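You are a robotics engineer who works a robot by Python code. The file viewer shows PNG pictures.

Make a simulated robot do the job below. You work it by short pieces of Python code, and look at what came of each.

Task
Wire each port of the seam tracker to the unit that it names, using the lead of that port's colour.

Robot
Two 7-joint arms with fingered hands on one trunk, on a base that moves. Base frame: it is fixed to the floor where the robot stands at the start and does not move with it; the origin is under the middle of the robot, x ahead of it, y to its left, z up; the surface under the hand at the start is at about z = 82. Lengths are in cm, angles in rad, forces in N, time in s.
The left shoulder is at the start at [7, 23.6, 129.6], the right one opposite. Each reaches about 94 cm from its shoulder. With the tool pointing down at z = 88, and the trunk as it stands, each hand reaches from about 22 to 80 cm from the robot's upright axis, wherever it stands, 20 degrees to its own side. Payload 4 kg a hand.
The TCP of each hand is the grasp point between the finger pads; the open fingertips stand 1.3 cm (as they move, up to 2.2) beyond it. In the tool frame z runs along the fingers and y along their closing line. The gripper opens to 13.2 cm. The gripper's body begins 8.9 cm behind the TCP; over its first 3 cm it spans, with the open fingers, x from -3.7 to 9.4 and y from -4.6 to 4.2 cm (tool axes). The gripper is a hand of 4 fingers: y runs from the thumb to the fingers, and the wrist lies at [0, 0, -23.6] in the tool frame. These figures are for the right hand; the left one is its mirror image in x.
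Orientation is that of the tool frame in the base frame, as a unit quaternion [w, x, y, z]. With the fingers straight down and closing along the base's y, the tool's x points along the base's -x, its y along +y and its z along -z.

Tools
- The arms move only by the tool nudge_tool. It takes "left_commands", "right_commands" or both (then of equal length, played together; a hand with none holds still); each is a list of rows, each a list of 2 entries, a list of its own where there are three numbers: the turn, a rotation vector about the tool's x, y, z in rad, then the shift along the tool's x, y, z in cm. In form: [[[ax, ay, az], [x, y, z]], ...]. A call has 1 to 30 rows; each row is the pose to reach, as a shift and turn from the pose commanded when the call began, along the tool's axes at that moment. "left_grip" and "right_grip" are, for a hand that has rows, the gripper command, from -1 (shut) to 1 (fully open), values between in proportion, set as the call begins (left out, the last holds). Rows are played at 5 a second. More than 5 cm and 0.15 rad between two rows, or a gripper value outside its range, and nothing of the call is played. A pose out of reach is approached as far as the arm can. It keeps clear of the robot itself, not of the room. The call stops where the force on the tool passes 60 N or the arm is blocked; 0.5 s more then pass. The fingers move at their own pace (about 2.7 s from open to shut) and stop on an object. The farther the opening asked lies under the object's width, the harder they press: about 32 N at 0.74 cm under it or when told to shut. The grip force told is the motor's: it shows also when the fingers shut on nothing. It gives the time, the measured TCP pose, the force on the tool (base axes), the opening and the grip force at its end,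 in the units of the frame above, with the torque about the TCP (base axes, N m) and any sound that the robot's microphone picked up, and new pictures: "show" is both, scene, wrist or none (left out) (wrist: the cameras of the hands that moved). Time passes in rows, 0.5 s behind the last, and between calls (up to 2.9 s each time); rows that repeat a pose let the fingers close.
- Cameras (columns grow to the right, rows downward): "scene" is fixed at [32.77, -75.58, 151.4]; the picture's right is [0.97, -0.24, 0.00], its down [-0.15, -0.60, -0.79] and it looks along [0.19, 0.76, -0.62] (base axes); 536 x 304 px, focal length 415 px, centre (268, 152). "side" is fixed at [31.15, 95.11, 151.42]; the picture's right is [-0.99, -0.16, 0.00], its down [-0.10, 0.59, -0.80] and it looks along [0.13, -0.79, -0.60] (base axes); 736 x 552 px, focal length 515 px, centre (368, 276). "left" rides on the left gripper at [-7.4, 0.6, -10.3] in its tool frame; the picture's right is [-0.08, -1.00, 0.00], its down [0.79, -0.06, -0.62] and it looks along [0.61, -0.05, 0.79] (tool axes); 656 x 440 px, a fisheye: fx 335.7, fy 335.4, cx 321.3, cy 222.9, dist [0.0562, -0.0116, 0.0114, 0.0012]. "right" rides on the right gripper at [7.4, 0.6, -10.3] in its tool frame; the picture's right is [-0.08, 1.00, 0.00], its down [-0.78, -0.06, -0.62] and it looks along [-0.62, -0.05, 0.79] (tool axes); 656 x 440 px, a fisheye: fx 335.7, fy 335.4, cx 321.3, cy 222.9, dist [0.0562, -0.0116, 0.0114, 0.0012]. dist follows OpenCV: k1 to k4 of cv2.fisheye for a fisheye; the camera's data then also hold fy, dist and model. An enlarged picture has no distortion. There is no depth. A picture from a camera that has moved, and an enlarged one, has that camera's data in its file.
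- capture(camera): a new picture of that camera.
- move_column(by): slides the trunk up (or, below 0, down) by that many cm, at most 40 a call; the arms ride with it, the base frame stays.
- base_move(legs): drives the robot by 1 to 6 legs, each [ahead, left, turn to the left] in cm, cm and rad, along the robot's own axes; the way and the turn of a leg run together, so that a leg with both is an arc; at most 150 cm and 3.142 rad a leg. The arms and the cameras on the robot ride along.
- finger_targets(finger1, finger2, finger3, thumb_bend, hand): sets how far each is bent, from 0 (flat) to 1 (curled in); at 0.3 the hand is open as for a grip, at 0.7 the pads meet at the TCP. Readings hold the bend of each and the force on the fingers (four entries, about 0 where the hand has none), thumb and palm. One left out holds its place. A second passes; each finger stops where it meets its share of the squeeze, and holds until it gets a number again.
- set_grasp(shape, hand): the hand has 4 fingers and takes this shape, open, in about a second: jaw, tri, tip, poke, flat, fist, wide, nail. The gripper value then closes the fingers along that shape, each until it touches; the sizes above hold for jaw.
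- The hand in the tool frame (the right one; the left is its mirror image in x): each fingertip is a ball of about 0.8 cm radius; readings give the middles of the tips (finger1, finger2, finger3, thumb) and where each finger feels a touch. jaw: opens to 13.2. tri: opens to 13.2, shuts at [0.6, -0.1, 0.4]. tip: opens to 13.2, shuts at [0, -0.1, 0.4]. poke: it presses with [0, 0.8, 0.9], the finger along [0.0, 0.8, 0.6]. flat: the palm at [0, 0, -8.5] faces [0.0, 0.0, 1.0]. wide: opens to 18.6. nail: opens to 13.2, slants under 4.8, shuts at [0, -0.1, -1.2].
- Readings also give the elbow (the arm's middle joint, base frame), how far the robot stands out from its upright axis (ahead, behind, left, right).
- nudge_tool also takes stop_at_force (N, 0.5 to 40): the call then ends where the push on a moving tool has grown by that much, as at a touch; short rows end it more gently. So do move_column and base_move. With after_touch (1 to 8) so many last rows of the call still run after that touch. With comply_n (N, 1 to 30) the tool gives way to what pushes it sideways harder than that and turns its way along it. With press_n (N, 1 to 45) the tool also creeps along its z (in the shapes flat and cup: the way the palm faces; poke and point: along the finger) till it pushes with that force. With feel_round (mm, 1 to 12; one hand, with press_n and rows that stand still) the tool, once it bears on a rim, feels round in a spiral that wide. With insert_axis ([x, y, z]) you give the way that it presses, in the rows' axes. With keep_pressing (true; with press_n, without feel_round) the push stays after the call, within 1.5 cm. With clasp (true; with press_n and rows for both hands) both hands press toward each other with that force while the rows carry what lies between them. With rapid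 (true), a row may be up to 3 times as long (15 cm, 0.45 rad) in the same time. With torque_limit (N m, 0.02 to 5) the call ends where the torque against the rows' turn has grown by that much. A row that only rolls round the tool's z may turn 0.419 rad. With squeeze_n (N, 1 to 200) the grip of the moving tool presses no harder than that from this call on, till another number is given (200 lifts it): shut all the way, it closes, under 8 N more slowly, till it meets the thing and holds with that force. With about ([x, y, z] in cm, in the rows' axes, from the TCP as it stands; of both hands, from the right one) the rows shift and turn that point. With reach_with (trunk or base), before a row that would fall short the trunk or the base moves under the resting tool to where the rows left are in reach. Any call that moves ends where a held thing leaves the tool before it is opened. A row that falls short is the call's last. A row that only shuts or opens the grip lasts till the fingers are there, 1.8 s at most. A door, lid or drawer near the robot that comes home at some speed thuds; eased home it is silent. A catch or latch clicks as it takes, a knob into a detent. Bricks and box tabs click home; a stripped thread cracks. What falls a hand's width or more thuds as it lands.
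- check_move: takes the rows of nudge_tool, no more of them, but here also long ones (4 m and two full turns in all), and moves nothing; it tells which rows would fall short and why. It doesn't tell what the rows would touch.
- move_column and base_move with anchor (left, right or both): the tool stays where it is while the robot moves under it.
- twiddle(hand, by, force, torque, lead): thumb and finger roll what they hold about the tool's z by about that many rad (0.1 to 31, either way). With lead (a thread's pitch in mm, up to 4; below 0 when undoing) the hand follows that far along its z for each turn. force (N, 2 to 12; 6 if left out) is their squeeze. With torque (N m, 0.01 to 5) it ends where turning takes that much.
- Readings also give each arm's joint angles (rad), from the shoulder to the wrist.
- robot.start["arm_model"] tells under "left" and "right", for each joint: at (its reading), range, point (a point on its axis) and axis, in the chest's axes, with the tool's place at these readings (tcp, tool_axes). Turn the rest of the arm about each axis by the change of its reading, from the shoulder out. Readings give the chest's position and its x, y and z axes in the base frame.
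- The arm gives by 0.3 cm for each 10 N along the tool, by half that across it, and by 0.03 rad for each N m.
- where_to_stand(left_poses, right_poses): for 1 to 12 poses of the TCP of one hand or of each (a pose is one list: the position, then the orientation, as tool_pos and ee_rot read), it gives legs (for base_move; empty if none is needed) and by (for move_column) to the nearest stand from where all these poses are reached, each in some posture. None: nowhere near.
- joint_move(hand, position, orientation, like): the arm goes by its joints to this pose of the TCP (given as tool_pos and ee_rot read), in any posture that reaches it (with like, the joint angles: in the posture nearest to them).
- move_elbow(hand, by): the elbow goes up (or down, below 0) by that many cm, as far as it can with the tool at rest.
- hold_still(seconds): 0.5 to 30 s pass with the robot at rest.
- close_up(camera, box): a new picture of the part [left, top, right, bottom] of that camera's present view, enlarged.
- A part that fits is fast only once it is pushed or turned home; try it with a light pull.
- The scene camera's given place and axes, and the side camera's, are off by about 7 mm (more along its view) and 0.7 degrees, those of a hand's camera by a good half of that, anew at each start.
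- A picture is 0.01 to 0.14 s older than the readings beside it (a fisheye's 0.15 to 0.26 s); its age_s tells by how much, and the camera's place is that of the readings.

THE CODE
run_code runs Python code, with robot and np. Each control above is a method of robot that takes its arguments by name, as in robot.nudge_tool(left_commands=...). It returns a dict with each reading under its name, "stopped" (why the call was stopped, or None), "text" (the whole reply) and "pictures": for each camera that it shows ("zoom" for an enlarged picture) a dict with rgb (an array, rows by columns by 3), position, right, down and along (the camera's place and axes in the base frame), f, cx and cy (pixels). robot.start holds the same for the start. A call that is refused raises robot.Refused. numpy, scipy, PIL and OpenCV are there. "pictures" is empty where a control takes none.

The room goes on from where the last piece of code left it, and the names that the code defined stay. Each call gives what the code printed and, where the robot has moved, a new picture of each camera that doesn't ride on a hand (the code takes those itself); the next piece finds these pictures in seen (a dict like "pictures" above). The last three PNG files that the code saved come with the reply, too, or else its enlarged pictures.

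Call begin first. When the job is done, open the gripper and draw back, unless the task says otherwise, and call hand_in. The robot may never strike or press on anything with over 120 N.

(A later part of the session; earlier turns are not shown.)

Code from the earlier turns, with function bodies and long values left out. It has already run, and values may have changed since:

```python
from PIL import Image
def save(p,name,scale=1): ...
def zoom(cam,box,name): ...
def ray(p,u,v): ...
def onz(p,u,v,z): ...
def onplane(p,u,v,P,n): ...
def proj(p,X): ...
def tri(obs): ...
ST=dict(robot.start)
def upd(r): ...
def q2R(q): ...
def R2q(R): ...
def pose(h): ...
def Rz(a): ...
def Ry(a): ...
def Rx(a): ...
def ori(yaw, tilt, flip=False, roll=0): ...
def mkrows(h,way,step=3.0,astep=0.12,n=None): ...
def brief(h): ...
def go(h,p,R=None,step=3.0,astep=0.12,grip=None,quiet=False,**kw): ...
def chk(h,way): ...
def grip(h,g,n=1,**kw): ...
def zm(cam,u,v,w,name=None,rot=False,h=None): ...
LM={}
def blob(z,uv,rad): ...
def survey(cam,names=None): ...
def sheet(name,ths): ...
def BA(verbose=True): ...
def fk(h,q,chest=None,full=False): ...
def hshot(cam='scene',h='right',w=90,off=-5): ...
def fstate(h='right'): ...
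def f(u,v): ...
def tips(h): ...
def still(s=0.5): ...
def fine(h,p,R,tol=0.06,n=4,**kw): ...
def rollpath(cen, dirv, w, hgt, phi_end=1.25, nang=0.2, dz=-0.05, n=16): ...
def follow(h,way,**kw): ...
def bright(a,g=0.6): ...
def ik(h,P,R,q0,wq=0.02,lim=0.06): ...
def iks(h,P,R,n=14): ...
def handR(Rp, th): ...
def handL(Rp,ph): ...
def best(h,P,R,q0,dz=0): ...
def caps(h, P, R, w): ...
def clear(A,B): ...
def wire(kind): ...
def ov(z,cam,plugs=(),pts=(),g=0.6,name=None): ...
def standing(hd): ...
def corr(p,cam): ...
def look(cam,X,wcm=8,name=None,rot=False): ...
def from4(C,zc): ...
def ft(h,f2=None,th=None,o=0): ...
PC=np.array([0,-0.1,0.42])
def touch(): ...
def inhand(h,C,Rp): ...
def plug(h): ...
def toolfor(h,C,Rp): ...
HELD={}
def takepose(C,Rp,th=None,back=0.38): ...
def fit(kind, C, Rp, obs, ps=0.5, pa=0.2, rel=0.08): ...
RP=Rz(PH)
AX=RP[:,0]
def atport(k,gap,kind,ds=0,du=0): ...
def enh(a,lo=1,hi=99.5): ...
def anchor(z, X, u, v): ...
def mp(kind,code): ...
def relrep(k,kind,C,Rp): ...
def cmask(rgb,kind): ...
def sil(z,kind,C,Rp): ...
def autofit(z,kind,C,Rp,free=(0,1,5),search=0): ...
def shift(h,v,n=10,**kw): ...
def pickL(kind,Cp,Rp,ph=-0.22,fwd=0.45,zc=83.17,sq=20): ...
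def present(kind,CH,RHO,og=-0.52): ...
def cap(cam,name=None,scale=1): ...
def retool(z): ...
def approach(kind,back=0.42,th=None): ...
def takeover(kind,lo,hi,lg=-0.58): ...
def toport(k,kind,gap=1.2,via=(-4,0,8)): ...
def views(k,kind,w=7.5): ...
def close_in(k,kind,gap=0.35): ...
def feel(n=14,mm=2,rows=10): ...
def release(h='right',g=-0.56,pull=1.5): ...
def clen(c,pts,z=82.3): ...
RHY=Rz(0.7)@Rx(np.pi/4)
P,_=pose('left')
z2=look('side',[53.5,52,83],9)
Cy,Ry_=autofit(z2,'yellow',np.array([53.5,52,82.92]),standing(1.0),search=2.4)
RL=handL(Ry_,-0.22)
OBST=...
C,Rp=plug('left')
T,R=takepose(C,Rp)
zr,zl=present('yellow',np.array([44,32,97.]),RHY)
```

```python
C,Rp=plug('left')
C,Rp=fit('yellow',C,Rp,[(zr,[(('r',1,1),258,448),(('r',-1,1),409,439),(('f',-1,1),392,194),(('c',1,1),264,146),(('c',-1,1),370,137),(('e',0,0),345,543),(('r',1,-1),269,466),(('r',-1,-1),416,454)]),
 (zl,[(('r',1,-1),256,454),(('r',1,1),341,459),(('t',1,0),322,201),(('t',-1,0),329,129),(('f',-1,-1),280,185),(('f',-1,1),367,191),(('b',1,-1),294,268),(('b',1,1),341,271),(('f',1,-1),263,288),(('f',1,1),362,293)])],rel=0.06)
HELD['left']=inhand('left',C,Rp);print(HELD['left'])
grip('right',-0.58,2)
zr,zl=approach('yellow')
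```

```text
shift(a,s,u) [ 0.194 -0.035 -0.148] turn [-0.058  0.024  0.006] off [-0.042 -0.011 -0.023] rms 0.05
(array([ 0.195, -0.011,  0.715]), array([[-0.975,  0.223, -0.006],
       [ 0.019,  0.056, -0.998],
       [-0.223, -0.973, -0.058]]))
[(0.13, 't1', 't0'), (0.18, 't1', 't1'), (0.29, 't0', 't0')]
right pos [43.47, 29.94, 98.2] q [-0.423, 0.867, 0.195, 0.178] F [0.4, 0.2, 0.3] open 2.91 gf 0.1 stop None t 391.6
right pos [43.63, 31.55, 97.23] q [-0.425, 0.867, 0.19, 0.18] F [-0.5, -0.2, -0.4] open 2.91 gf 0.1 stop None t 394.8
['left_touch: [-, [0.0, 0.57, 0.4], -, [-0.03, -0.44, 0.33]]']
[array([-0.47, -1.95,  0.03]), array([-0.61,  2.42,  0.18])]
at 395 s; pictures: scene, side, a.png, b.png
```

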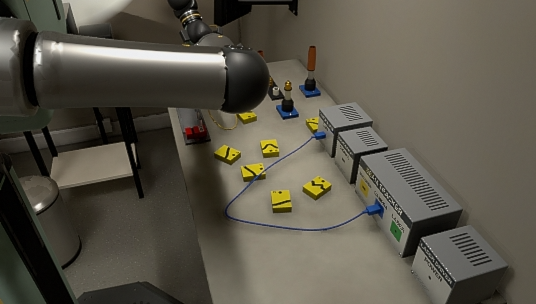

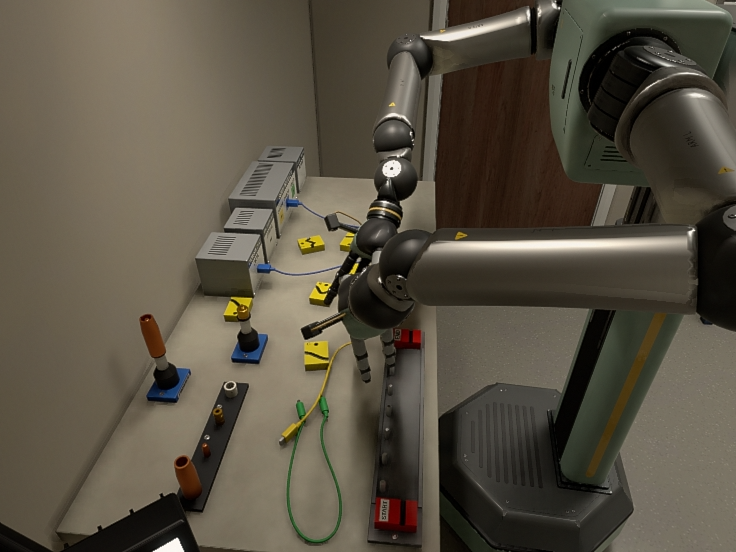

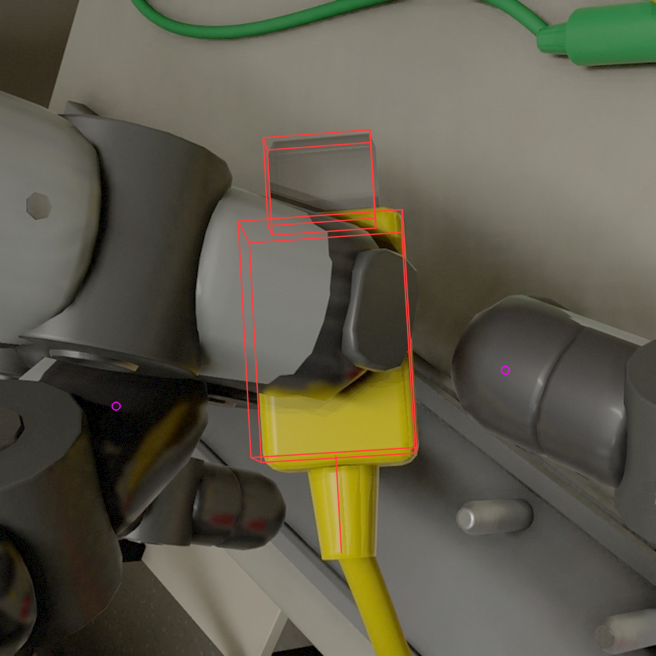

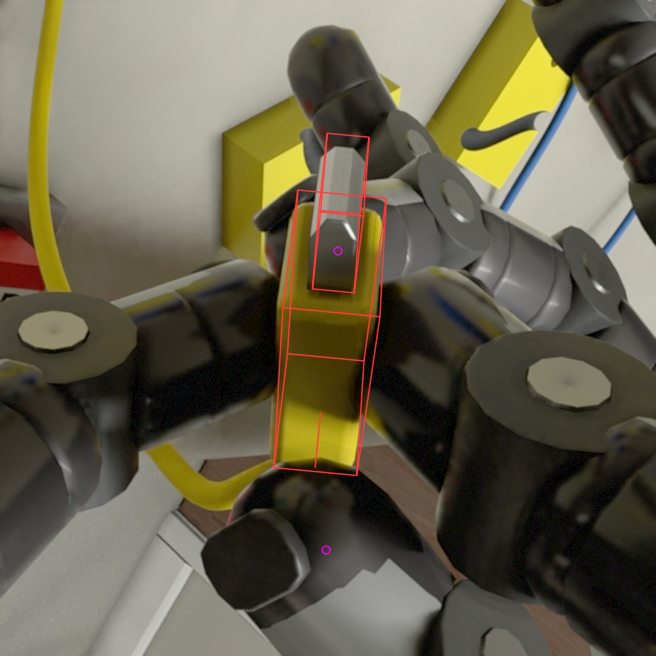

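```python
C,Rp=plug('left');shift('right',-Rp[:,1]*0.14-Rp[:,2]*0.06,2)
zr,zl=takeover('yellow',1.1,1.9,lg=-0.64)
C,Rp=plug('right');ov(zl,'left',[('yellow',C,Rp)],name='b.png');touch()
```

```text
right pos [43.7, 31.39, 97.03] q [-0.425, 0.867, 0.19, 0.18] F [-0.3, 0.4, 0.6] open 2.91 gf 0.0 stop None t 396.0
tip open 1.51 gf 13.9 tips [[2.21, 9.64, -0.71], [0.01, 1.25, 0.44], [-2.25, 9.12, -0.22], [0.01, -1.69, 0.32]] bend [0.08, 0.68, 0.12, 0.65] ff [0.1, 11.6, 0.0, 0.0, 11.6, 0.0]
[0.3, 0.3, -0.4]
fingers open 10.65 gf 28.9 tips [[2.27, 10.31, -1.3], [-0.01, 1.26, 0.38], [-2.3, 10.35, -1.33], [0.06, -1.53, 0.21]] bend [0.0, 0.68, 0.01, 0.65] ff [0.0, 29.0, 0.0, 0.0, 29.0, 0.1]
['right_touch: [-, [0.04, 0.85, 0.49], -, [-0.01, -0.9, 0.25]]']
at 405 s; pictures: scene, side, c.png, b.png
```

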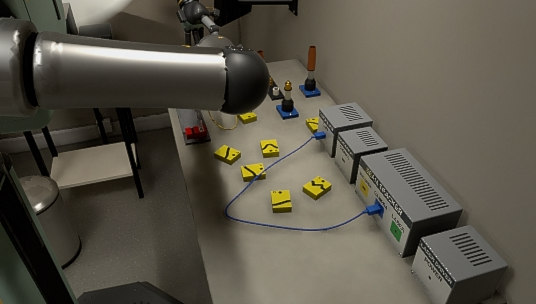

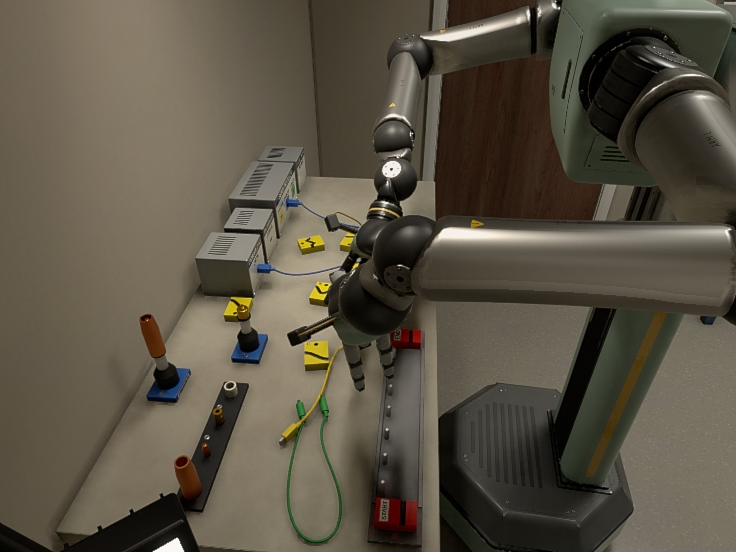

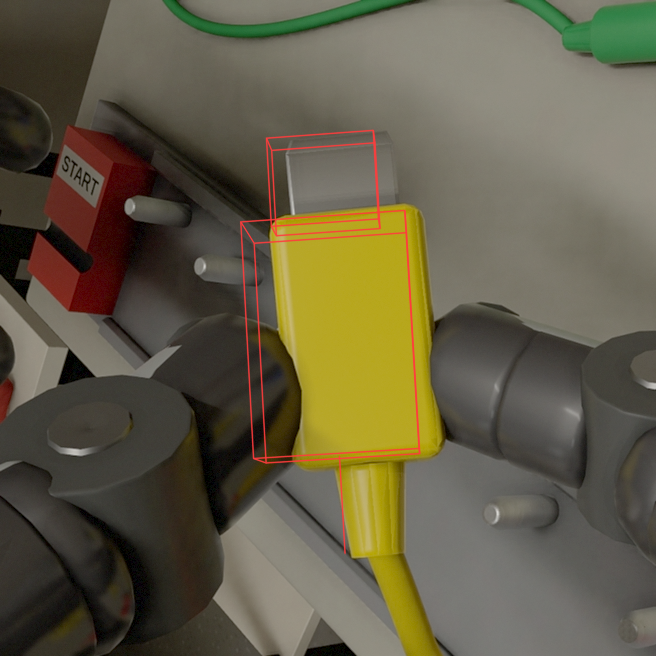

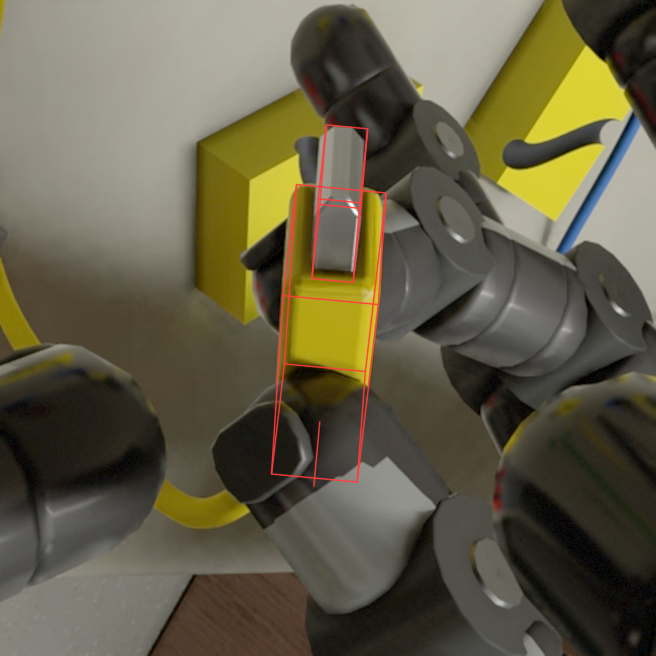

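```python
C,Rp=fit('yellow',C,Rp,[(zr,[(('r',1,1),293,467),(('r',-1,1),446,454),(('f',-1,1),423,203),(('f',1,1),268,218),(('c',1,1),286,152),(('c',-1,1),396,143),(('e',0,0),378,554)]),
 (zl,[(('t',1,0),340,200),(('t',-1,0),346,126),(('f',-1,-1),294,184),(('f',-1,1),382,190),(('b',1,-1),313,269),(('b',1,1),356,271),(('f',1,-1),286,290),(('f',1,1),376,293)])],rel=0.08)
HELD['right']=inhand('right',C,Rp);print(HELD['right'])
Cp,Rp=Cy,Ry_;RL=handL(Rp,-0.15)
print(chk('left',[(Cp+[0,0.5,14],RL),(Cp+[0,0.5,0.6],RL)]))
for hh in (14,4,0.6): print(clear(caps('left',Cp+[0,0.5,hh],RL,2.2),OBST+caps('right',*pose('right'),1.4)))
P,_=pose('left');go('left',P+[1,5,2],None,step=1.5)
go('left',Cp+[0,0.5,16],RL,step=2,grip=-0.66);go('left',Cp+[0,0.5,4.0],RL,step=1.2,stop_at_force=6);still()
zl=look('left',Cp,7);Cp,Rp=autofit(zl,'yellow',Cp,Rp,search=0.8);ov(zl,'left',[('yellow',Cp,Rp)],name='a.png');print(ST['left_joint angles'])
```

```text
shift(a,s,u) [-0.031 -0.295  0.038] turn [ 0.024 -0.016  0.025] off [-0.108 -0.007 -0.033] rms 0.043
(array([0.393, 0.074, 0.675]), array([[ 0.774, -0.007,  0.634],
       [-0.028, -0.999,  0.024],
       [ 0.633, -0.036, -0.773]]))
every row is in reach
left fingertips at the last pose, as now bent (base frame): [[43.8, 54.1, 84.4], [50.2, 48.2, 83.1], [41.8, 50.0, 85.1], [54.0, 46.4, 83.3]]
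[(9.86, 't0', 'brass'), (10.28, 't1', 'brass'), (11.32, 't2', 'brass')]
[(4.1, 't2', 'brass'), (4.25, 't1', 'brass'), (4.97, 'cam', 'nozzle')]
[(3.17, 'cam', 'nozzle'), (3.59, 't2', 'white'), (3.73, 't2', 'brass')]
left pos [45.08, 42.77, 102.88] q [0.036, -0.275, 0.878, -0.391] F [0.0, 0.3, 0.1] open 2.52 gf 0.1 stop None t 406.3
left pos [52.1, 47.62, 98.89] q [-0.068, -0.531, 0.844, -0.038] F [-0.9, 0.4, -0.3] open 2.39 gf 0.0 stop None t 408.3
left pos [52.03, 47.63, 87.01] q [-0.06, -0.529, 0.846, -0.043] F [-0.3, -0.6, -0.2] open 2.39 gf 0.1 stop None t 413.7
autofit [52.07  47.123 82.92 ] heading 1.098 score 0.92
[1.655, 1.038, -2.115, 1.318, -1.131, 0.298, -1.724]
at 414 s; pictures: scene, side, a.png
```

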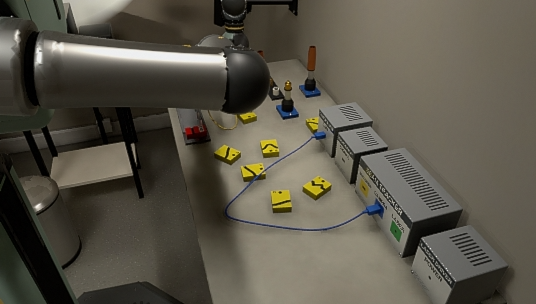

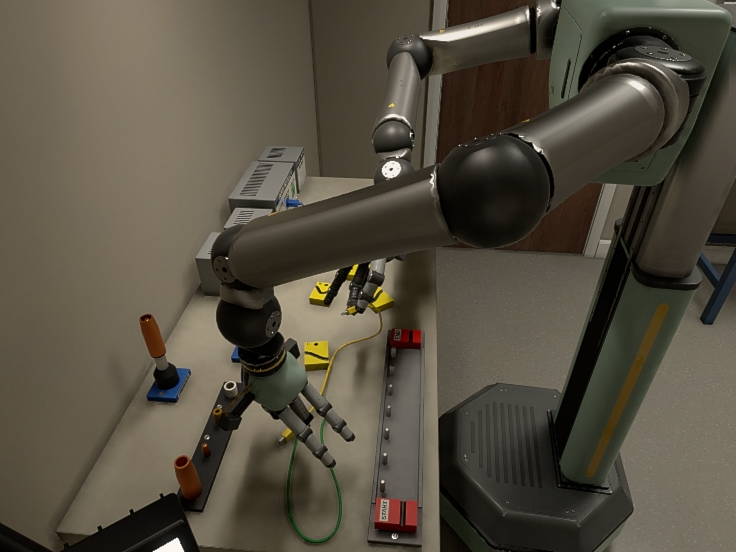

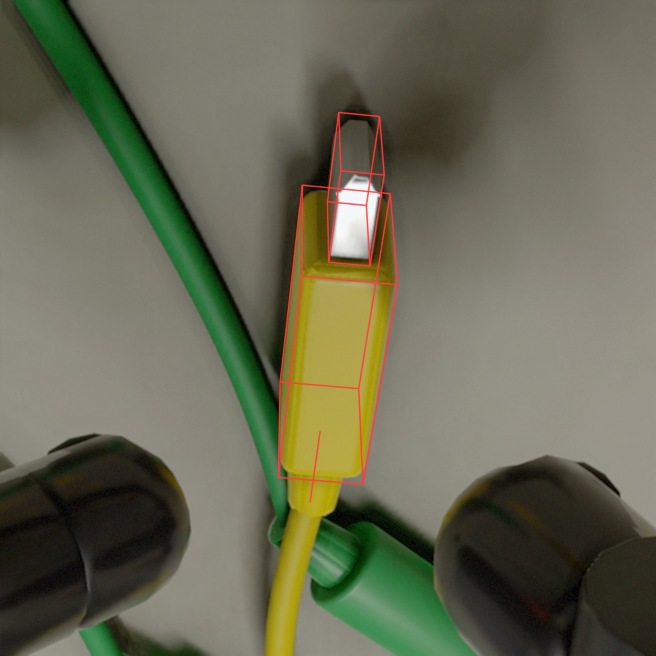

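```python
print(clear(caps('left',Cp+Rp[:,0]*0.65+[0,0,0.8],handL(Rp,-0.25),2.2),OBST))
zl=pickL('yellow',Cp,Rp,ph=-0.25,fwd=0.55,zc=83.3)
zd=look('side',[50,44,85],24,'b.png')
```

```text
[(1.72, 'cam', 'nozzle'), (3.05, 't2', 'brass'), (3.21, 't1', 'brass')]
left pos [52.23, 47.68, 83.65] q [-0.106, -0.518, 0.847, -0.064] F [-0.4, 0.2, 0.2] open 2.4 gf 0.0 stop None t 417.7
tip open 0.65 gf 20.0 tips [[-2.35, 9.6, -0.75], [0.05, 1.04, 0.56], [2.27, 9.57, -0.63], [-0.03, -1.16, 0.29]] bend [0.08, 0.69, 0.08, 0.68] ff [0.1, 18.0, 0.1, 0.0, 18.1, 0.0]
left pos [52.34, 47.79, 86.59] q [-0.105, -0.518, 0.846, -0.065] F [0.7, 0.1, 0.3] open 0.65 gf 20.0 stop None t 420.6
fingers open 10.31 gf 18.3 tips [[-2.23, 10.27, -1.3], [0.05, 1.04, 0.56], [2.27, 10.14, -1.1], [-0.02, -1.08, 0.24]] bend [0.0, 0.69, 0.01, 0.68] ff [0.1, 18.0, 0.0, 0.1, 18.0, 0.0]
['left_touch: [-, [-0.05, 0.46, 0.44], -, [0.09, -0.46, 0.27]]', 'right_touch: [-, [-0.04, 0.74, 0.43], -, [0.06, -0.9, 0.16]]']
at 422 s; pictures: scene, side, a.png, b.png
```

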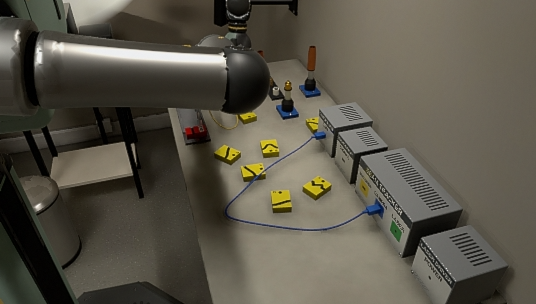

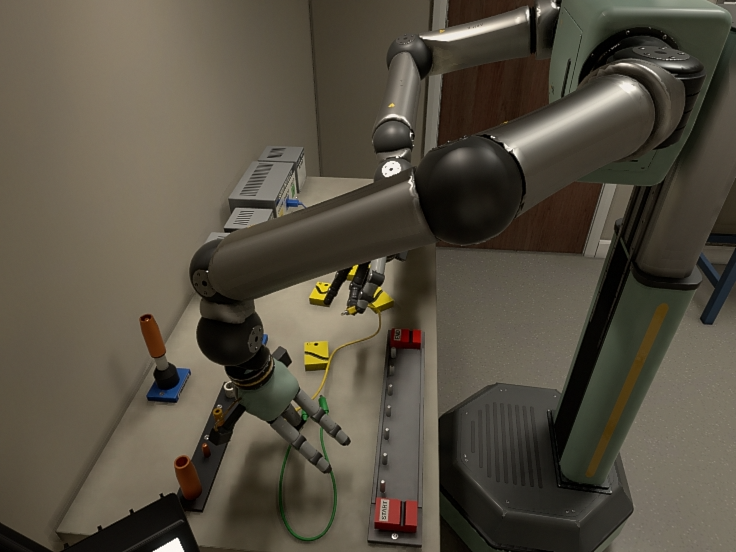

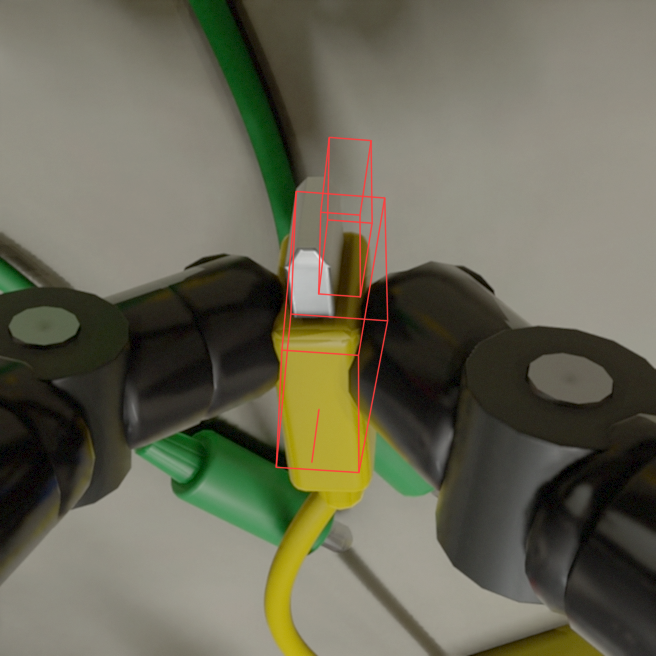

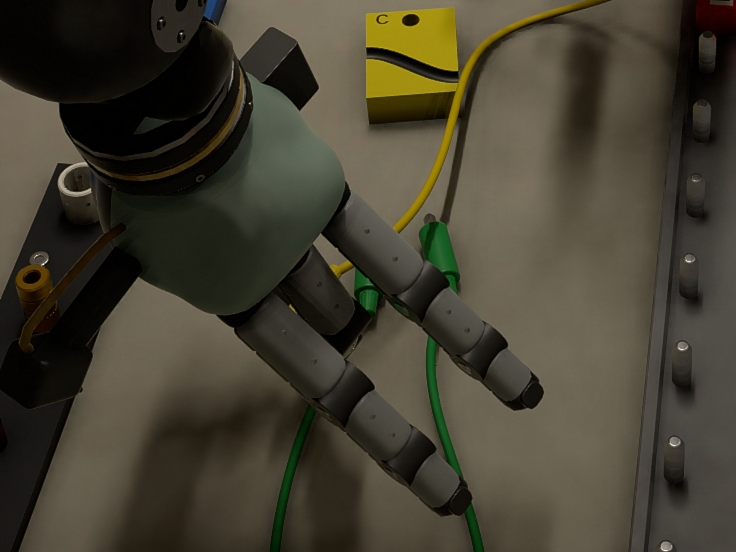

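```python
C,Rp=plug('left')
z=look('right',C-[0,0,1.5],14);ov(z,'right',name='a.png')
shift('left',[-1,-1,3],5);still()
C,Rp=plug('left')
z=look('right',C-[0,0,3],16);ov(z,'right',name='b.png');cap('left','c.png');
```

```text
left pos [51.26, 46.81, 89.57] q [-0.105, -0.518, 0.846, -0.065] F [1.3, -0.2, -0.3] open 10.31 gf 17.8 stop None t 423.4
at 424 s; pictures: scene, side, a.png, b.png, c.png
```

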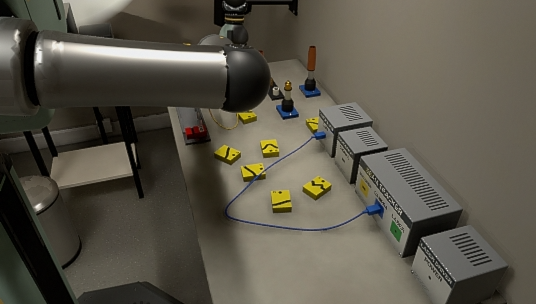

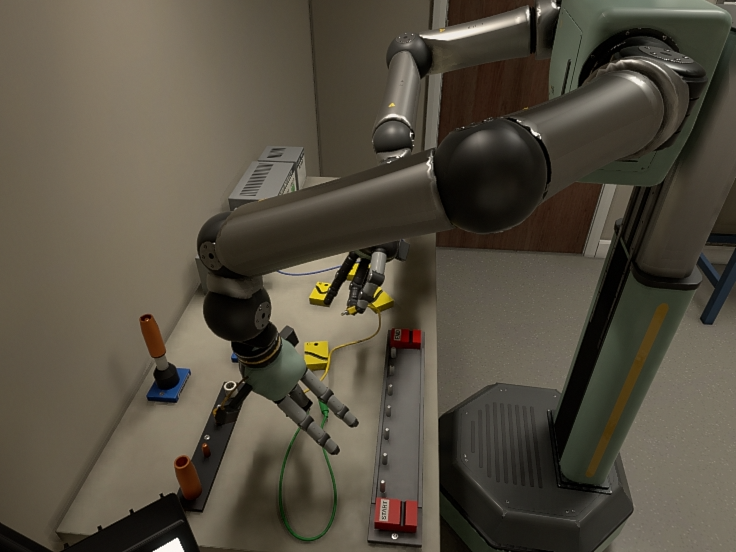

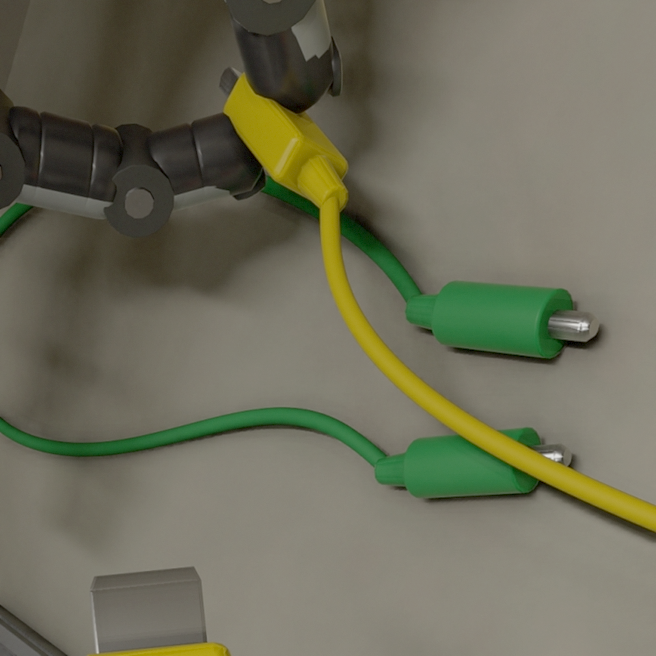

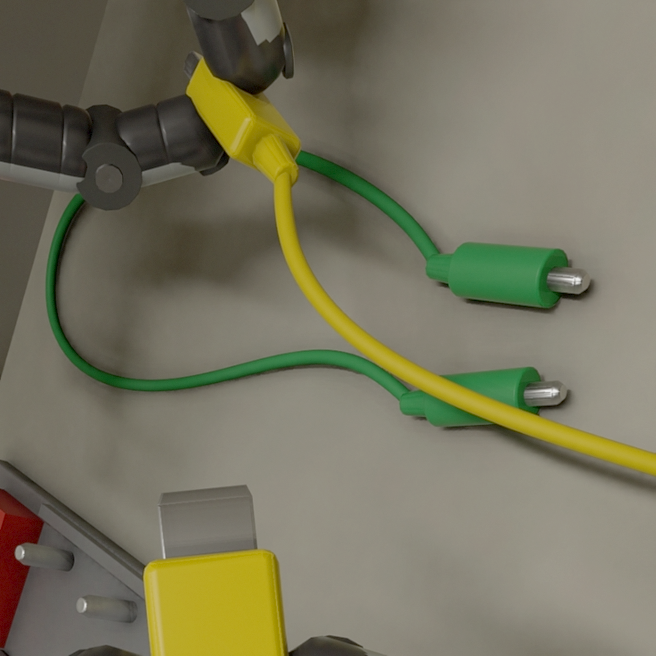

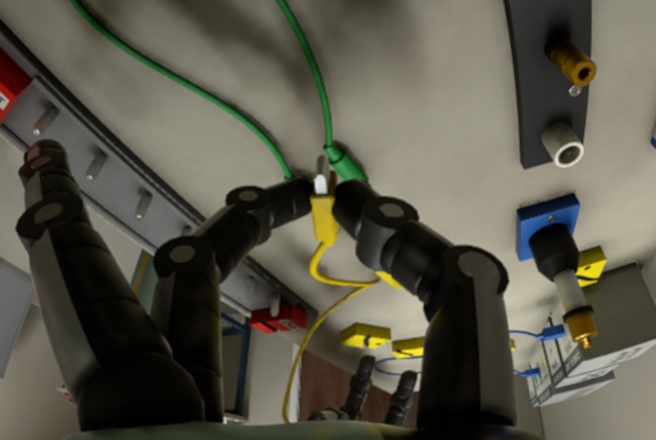

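```python
def go2(TL,RL,TR,RR,step=1.5,astep=0.08,**kw):
    n=max(len(mkrows('left',[(TL,RL)],step,astep)),len(mkrows('right',[(TR,RR)],step,astep))); assert n<=30
    r=upd(robot.nudge_tool(left_commands=mkrows('left',[(TL,RL)],n=n),right_commands=mkrows('right',[(TR,RR)],n=n),**kw)); brief('left');brief('right')
    if 'heard' in r['text']: touch()
    return r
C,Rp=plug('left');HELD['left']=inhand('left',C-Rp[:,0]*0.2,Rp@Rx(0.15)@Ry(0.08))
W=[((48,44,103),Rz(0.9)@Rx(1.2),(46,24,104),Rz(0.5)@Rx(0.5)),((49,22,106),Rz(0.5)@Rx(0.9),(54,1,104),Rz(0.1)),((50,16,101),Rz(0.45)@Rx(0.85),atport('encsig',1.2,'yellow')+[-4,0,8],RP)]
for a,b,c,d in W:
    tl=toolfor('left',np.array(a,float),b);tr=toolfor('right',np.array(c,float),d)
    print(clear(caps('left',*tl,0.6),OBST+caps('right',*tr,1.4))[0])
for a,b,c,d in W:
    go2(*toolfor('left',np.array(a,float),b),*toolfor('right',np.array(c,float),d))
still();fstate('left');fstate();cap('right','a.png');
```

```text
(17.63, 't0', 't0')
(13.96, 't0', 't2')
(11.68, 'cam', 'torch1')
left pos [48.05, 44.82, 103.85] q [0.003, -0.354, 0.893, -0.279] F [-0.2, -0.4, -0.3] open 10.31 gf 17.4 stop None t 426.9
right pos [45.32, 23.84, 104.21] q [-0.292, 0.909, 0.139, 0.262] F [0.1, -0.2, -0.6] open 10.68 gf 28.7 stop None t 426.9
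left pos [49.57, 22.86, 106.27] q [-0.003, -0.141, 0.905, -0.401] F [-0.4, -0.8, -0.3] open 10.31 gf 17.5 stop None t 431.0
right pos [53.41, 1.18, 104.48] q [-0.001, 0.941, 0.041, 0.336] F [-0.3, -0.5, 0.3] open 10.68 gf 29.0 stop None t 431.0
left pos [50.38, 16.62, 101.62] q [-0.01, -0.113, 0.899, -0.424] F [0.3, -0.3, -0.7] open 10.31 gf 18.3 stop None t 433.4
right pos [61.97, -1.88, 94.65] q [0.005, 0.942, 0.024, 0.334] F [0.8, -0.8, 0.2] open 10.67 gf 28.6 stop None t 433.4
fingers open 10.31 gf 17.9 tips [[-2.23, 10.27, -1.3], [0.05, 1.04, 0.56], [2.33, 10.18, -1.11], [-0.02, -1.08, 0.24]] bend [0.0, 0.69, 0.01, 0.68] ff [0.1, 18.0, 0.1, 0.0, 17.9, 0.1]
fingers open 10.67 gf 28.6 tips [[2.3, 10.45, -1.34], [-0.01, 1.26, 0.38], [-2.3, 10.35, -1.33], [0.06, -1.53, 0.21]] bend [0.0, 0.68, 0.01, 0.65] ff [0.0, 28.9, 0.0, 0.1, 28.8, 0.0]
at 434 s; pictures: scene, side, a.png
```

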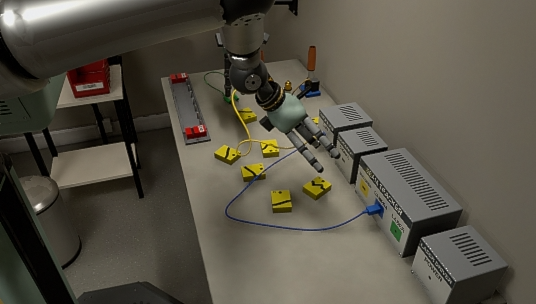

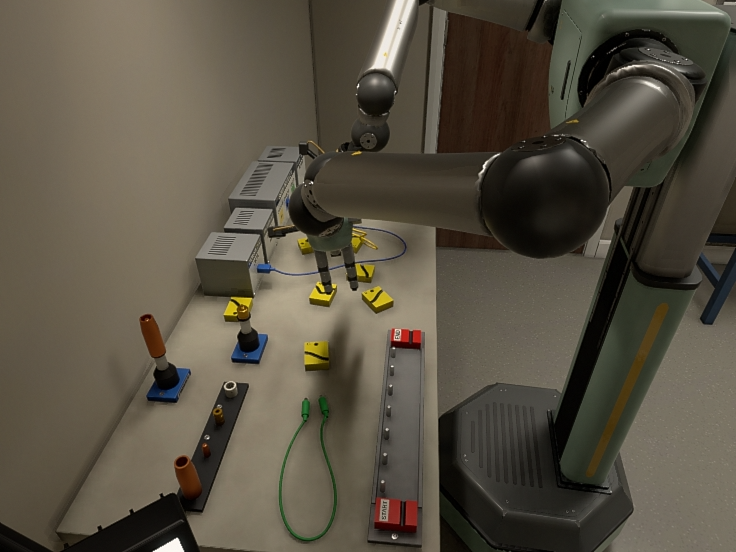

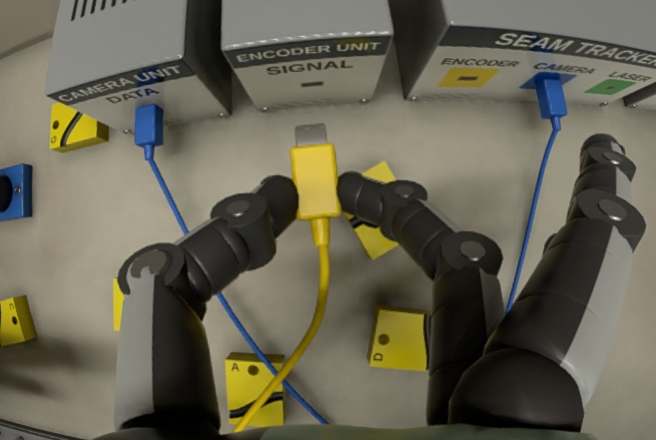

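```python
k='encsig'
tl=toolfor('left',np.array([44,14,99.]),Rz(0.45)@Rx(0.85));print(clear(caps('left',*tl,0.6),caps('right',*pose('right'),1.4))[0])
go('left',*tl,step=1.2)
toport(k,'yellow',gap=1.0)
def views2(k,w=7):
    C,Rp=plug('right');X=(C+LM[k])/2
    zr=look('right',X-AX*0.4,w+0.5);ov(zr,'right',name='a.png')
    zd=look('side',X,6);Image.fromarray(enh(zd['rgb'])).save('b.png')
    zs=look('scene',X,6);Image.fromarray(enh(zs['rgb'])).save('c.png')
    print('port in',proj(zr,LM[k]),proj(zd,LM[k]),proj(zs,LM[k]));return zr,zd,zs
zr,zd,zs=views2(k)
```

```text
(12.4, 't2', 'wrist')
left pos [44.48, 14.95, 99.39] q [-0.006, -0.112, 0.898, -0.426] F [-0.1, 0.7, -0.3] open 10.31 gf 17.8 stop None t 436.0
right pos [62.18, -1.62, 94.84] q [0.004, 0.941, 0.019, 0.338] F [0.0, 0.6, 0.4] open 10.67 gf 28.8 stop None t 436.6
right pos [65.17, -1.84, 87.4] q [0.005, 0.94, 0.02, 0.34] F [0.4, -0.2, 0.2] open 10.67 gf 29.0 stop None t 441.1
right pos [66.17, -1.3, 86.65] q [0.006, 0.942, 0.018, 0.336] F [0.3, 0.2, -0.2] open 10.67 gf 28.9 stop None t 442.2
[1.557, 0.091, -2.197, 1.442, -0.791, -0.611, -1.848] [41.74, -24.0, 128.98]
port in [327.911 184.611] [256.94  265.891] [333.521 144.356]
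at 443 s; pictures: scene, side, a.png, b.png, c.png
```

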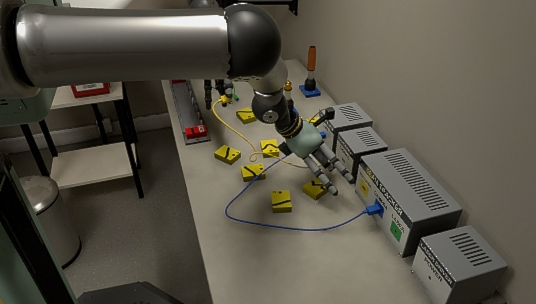

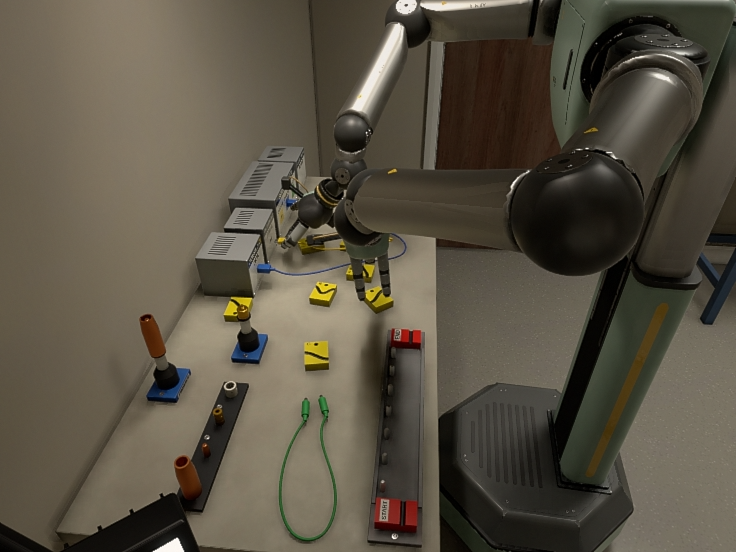

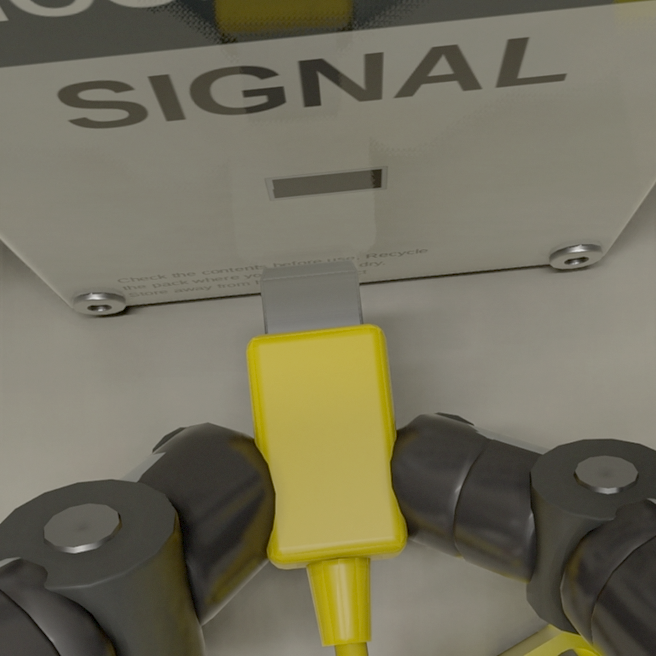

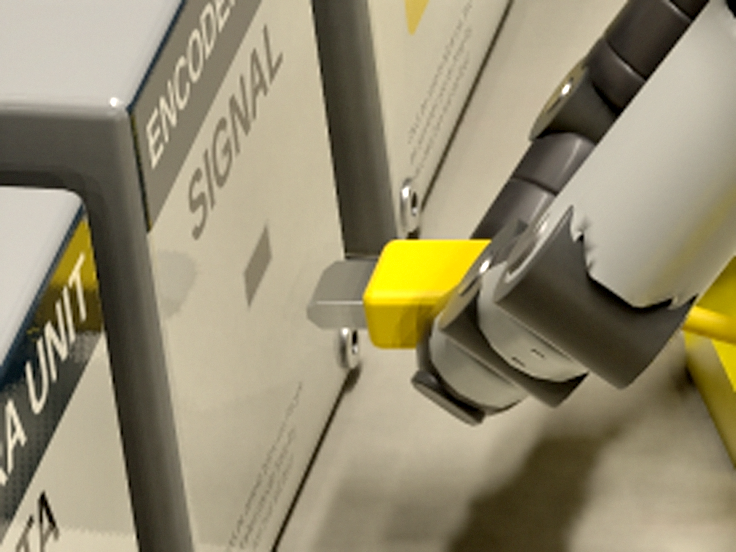

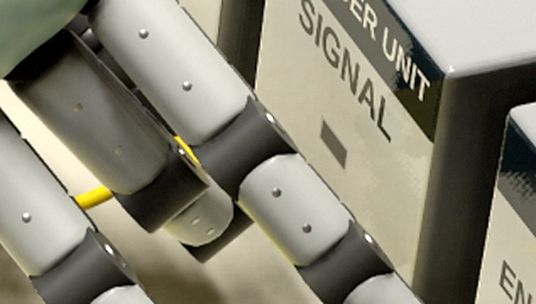

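```python
C,Rp=plug('right')
Ar=anchor(zr,LM[k],326,183);Ad=anchor(zd,LM[k],257,266)
C,Rp=fit('yellow',C,Rp,[(Ar,[(('c',1,1),260,278),(('c',-1,1),360,270),(('f',1,1),246,338),(('f',-1,1),383,323),(('r',1,1),267,563),(('r',-1,1),408,550),(('e',0,0),347,643)]),
 (Ad,[(('c',1,1),315,299),(('c',1,-1),321,327),(('c',-1,1),334,261),(('t',1,0),306,312),(('f',1,1),363,298),(('f',1,-1),372,349),(('f',-1,1),387,238)])],rel=0.02,pa=0.04)
relrep(k,'yellow',C,Rp);HELD['right']=inhand('right',C,Rp)
C,Rp=close_in(k,'yellow',0.3)
zr,zd,zs=views2(k)
```

```text
anchor shift [-0.018 -0.023 -0.008]
anchor shift [ 0.001 -0.001  0.001]
shift(a,s,u) [ 0.017 -0.003 -0.047] turn [0.052 0.01  0.016] off [ 0.01   0.003 -0.   ] rms 0.045
nose rel port (ahead,left,up) [-0.93   0.318 -0.192] roll,pitch(down+),yaw [0.053 0.011 0.01 ]
right pos [66.76, -1.42, 86.92] q [0.031, 0.939, 0.02, 0.343] F [-0.6, 0.1, 0.4] open 10.67 gf 28.9 stop None t 446.1
nose rel port (ahead,left,up) [-0.366  0.107  0.093] roll,pitch(down+),yaw [ 0.003 -0.002 -0.003]
port in [319.575 211.068] [272.94  265.891] [323.421 144.356]
at 447 s; pictures: scene, side, a.png, b.png, c.png
```

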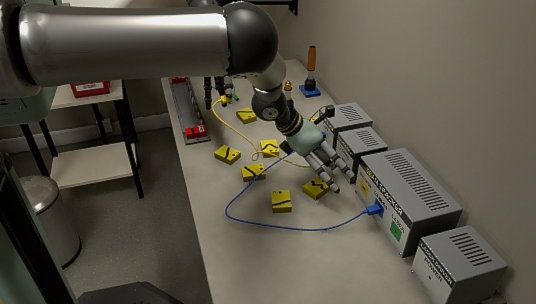

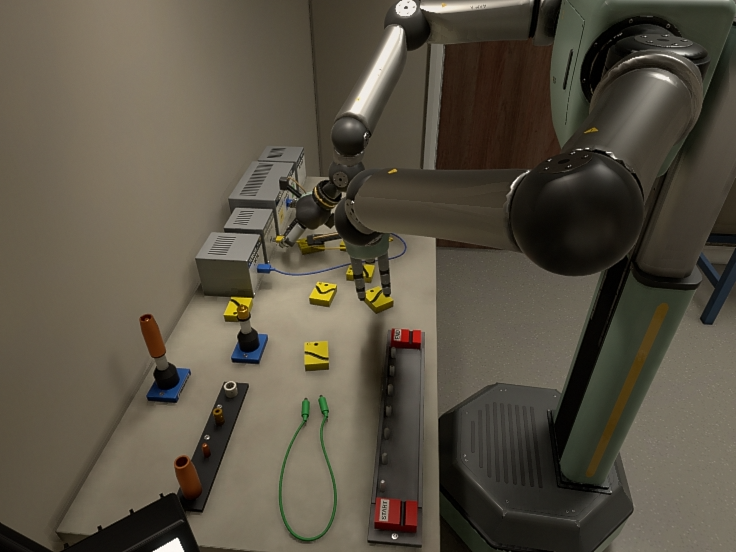

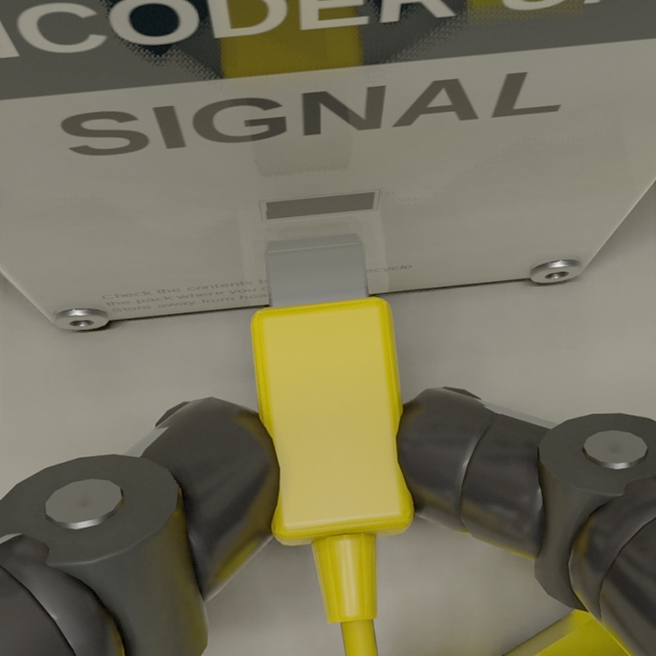

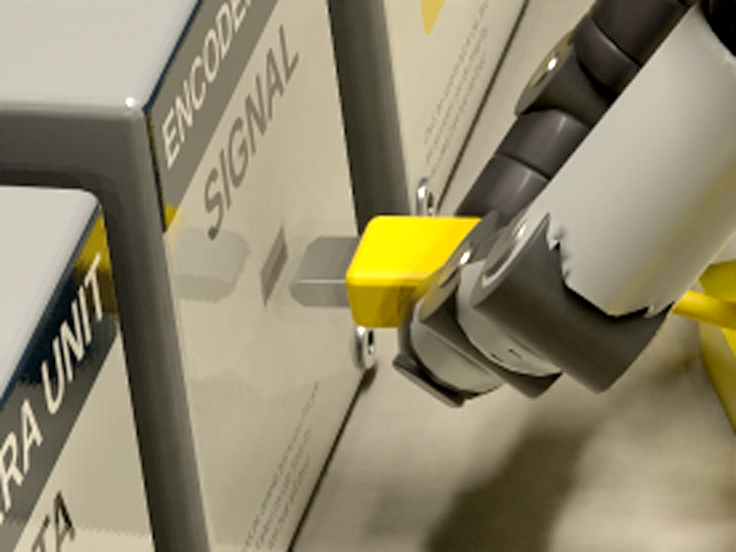

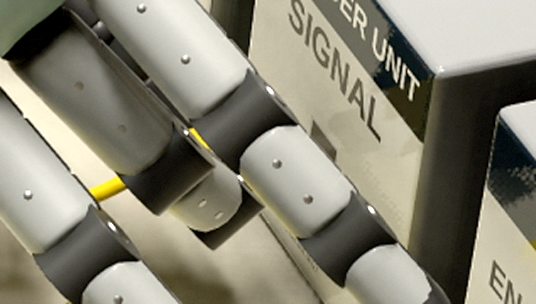

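```python
C,Rp=plug('right')
Ar=anchor(zr,LM[k],320,205);Ad=anchor(zd,LM[k],273,266)
C,Rp=fit('yellow',C,Rp,[(Ar,[(('c',1,1),265,251),(('c',-1,1),365,242),(('f',1,1),250,310),(('f',-1,1),388,295),(('r',1,1),272,538),(('r',-1,1),414,524),(('e',0,0),353,620)]),
 (Ad,[(('c',1,1),298,279),(('c',1,-1),303,304),(('c',-1,1),319,237),(('t',1,0),289,290),(('f',1,1),346,278),(('f',1,-1),355,328),(('f',-1,1),372,214)])],rel=0.02,pa=0.04)
e,a=relrep(k,'yellow',C,Rp);HELD['right']=inhand('right',C,Rp)
shift('right',-RP[:,1]*e[1]-RP[:,2]*e[2],2)
shift('right',AX*1.2,16,stop_at_force=5)
C,Rp=plug('right');relrep(k,'yellow',C,Rp);fstate()
zr,zd,zs=views2(k)
```

```text
anchor shift [-0.067  0.008 -0.025]
anchor shift [ 0.001 -0.001  0.001]
shift(a,s,u) [-0.06   0.029 -0.016] turn [ 0.017  0.008 -0.   ] off [ 0.004  0.002 -0.001] rms 0.044
nose rel port (ahead,left,up) [-0.426  0.136  0.058] roll,pitch(down+),yaw [ 0.021  0.007 -0.003]
right pos [66.57, -1.69, 86.83] q [0.031, 0.939, 0.02, 0.343] F [-0.4, -0.4, 0.0] open 10.67 gf 28.5 stop None t 447.5
right pos [67.43, -1.56, 86.77] q [0.032, 0.939, 0.019, 0.343] F [-1.0, -1.8, 0.9] open 10.66 gf 30.2 stop stopped in row 14 (right hand): the force on the tool changed by as much as was asked; the commanded pose now lies on the row's line, as far along as the tool got t 451.0
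nose rel port (ahead,left,up) [ 0.254 -0.056 -0.082] roll,pitch(down+),yaw [ 0.019  0.007 -0.006]
fingers open 10.66 gf 30.2 tips [[2.3, 10.45, -1.34], [-0.01, 1.26, 0.38], [-2.3, 10.35, -1.33], [0.06, -1.53, 0.21]] bend [0.0, 0.68, 0.01, 0.65] ff [0.0, 29.8, 0.1, 0.0, 29.2, 0.0]
port in [316.079 232.449] [304.94  265.891] [303.121 144.356]
at 452 s; pictures: scene, side, a.png, b.png, c.png
```

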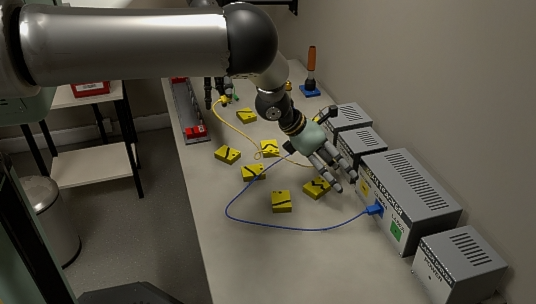

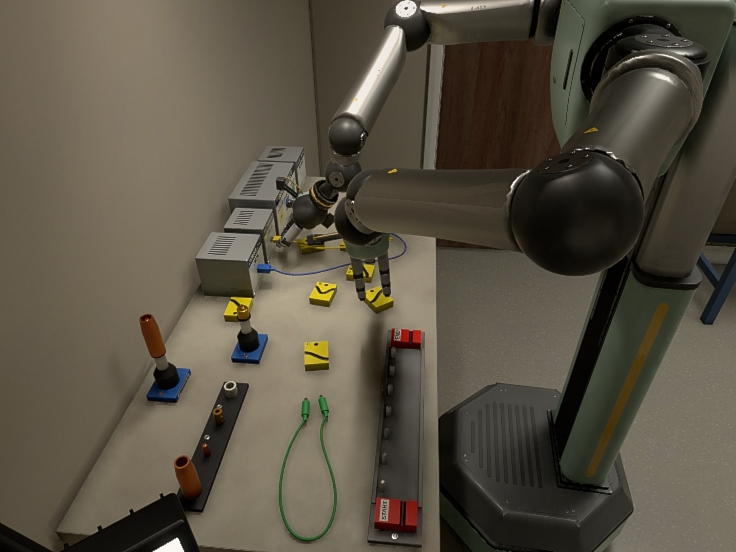

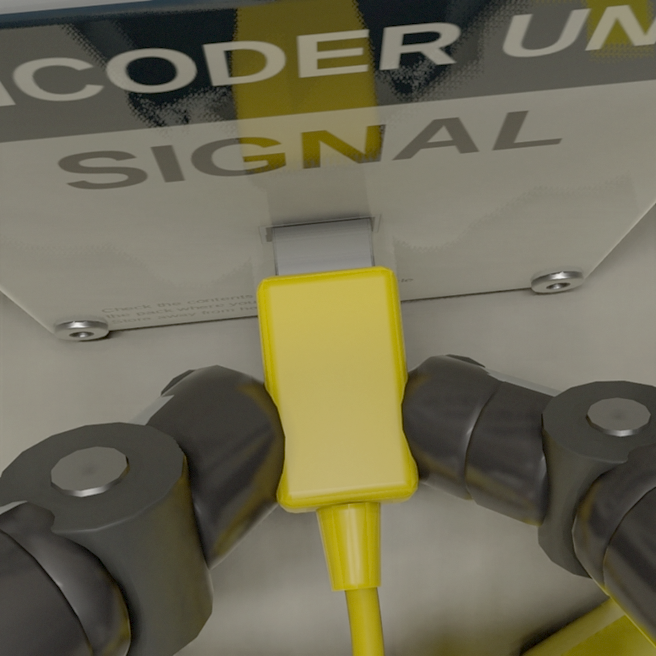

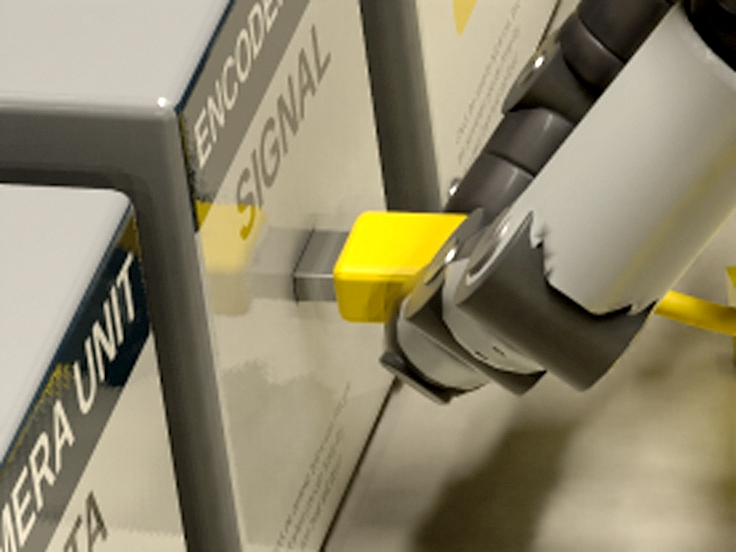

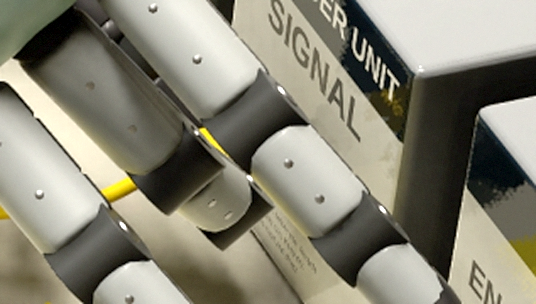

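```python
shift('right',AX*1.4+RP[:,1]*0.04,20,stop_at_force=15)
C,Rp=plug('right');relrep(k,'yellow',C,Rp);fstate()
zr,zd,zs=views2(k)
```

```text
right pos [68.29, -1.41, 86.71] q [0.032, 0.94, 0.021, 0.339] F [-13.9, -1.9, 1.1] open 10.6 gf 31.9 stop None t 456.1
['heard: snap']
nose rel port (ahead,left,up) [ 1.119  0.049 -0.167] roll,pitch(down+),yaw [ 0.018  0.015 -0.003]
fingers open 10.6 gf 31.9 tips [[2.3, 10.45, -1.34], [-0.01, 1.26, 0.38], [-2.3, 10.35, -1.33], [0.0, -1.43, 0.17]] bend [0.0, 0.68, 0.01, 0.65] ff [0.0, 32.3, 0.0, 0.1, 31.6, 0.0]
port in [324.525 259.977] [320.94  265.891] [293.021 144.356]
at 457 s; pictures: scene, side, a.png, b.png, c.png
```

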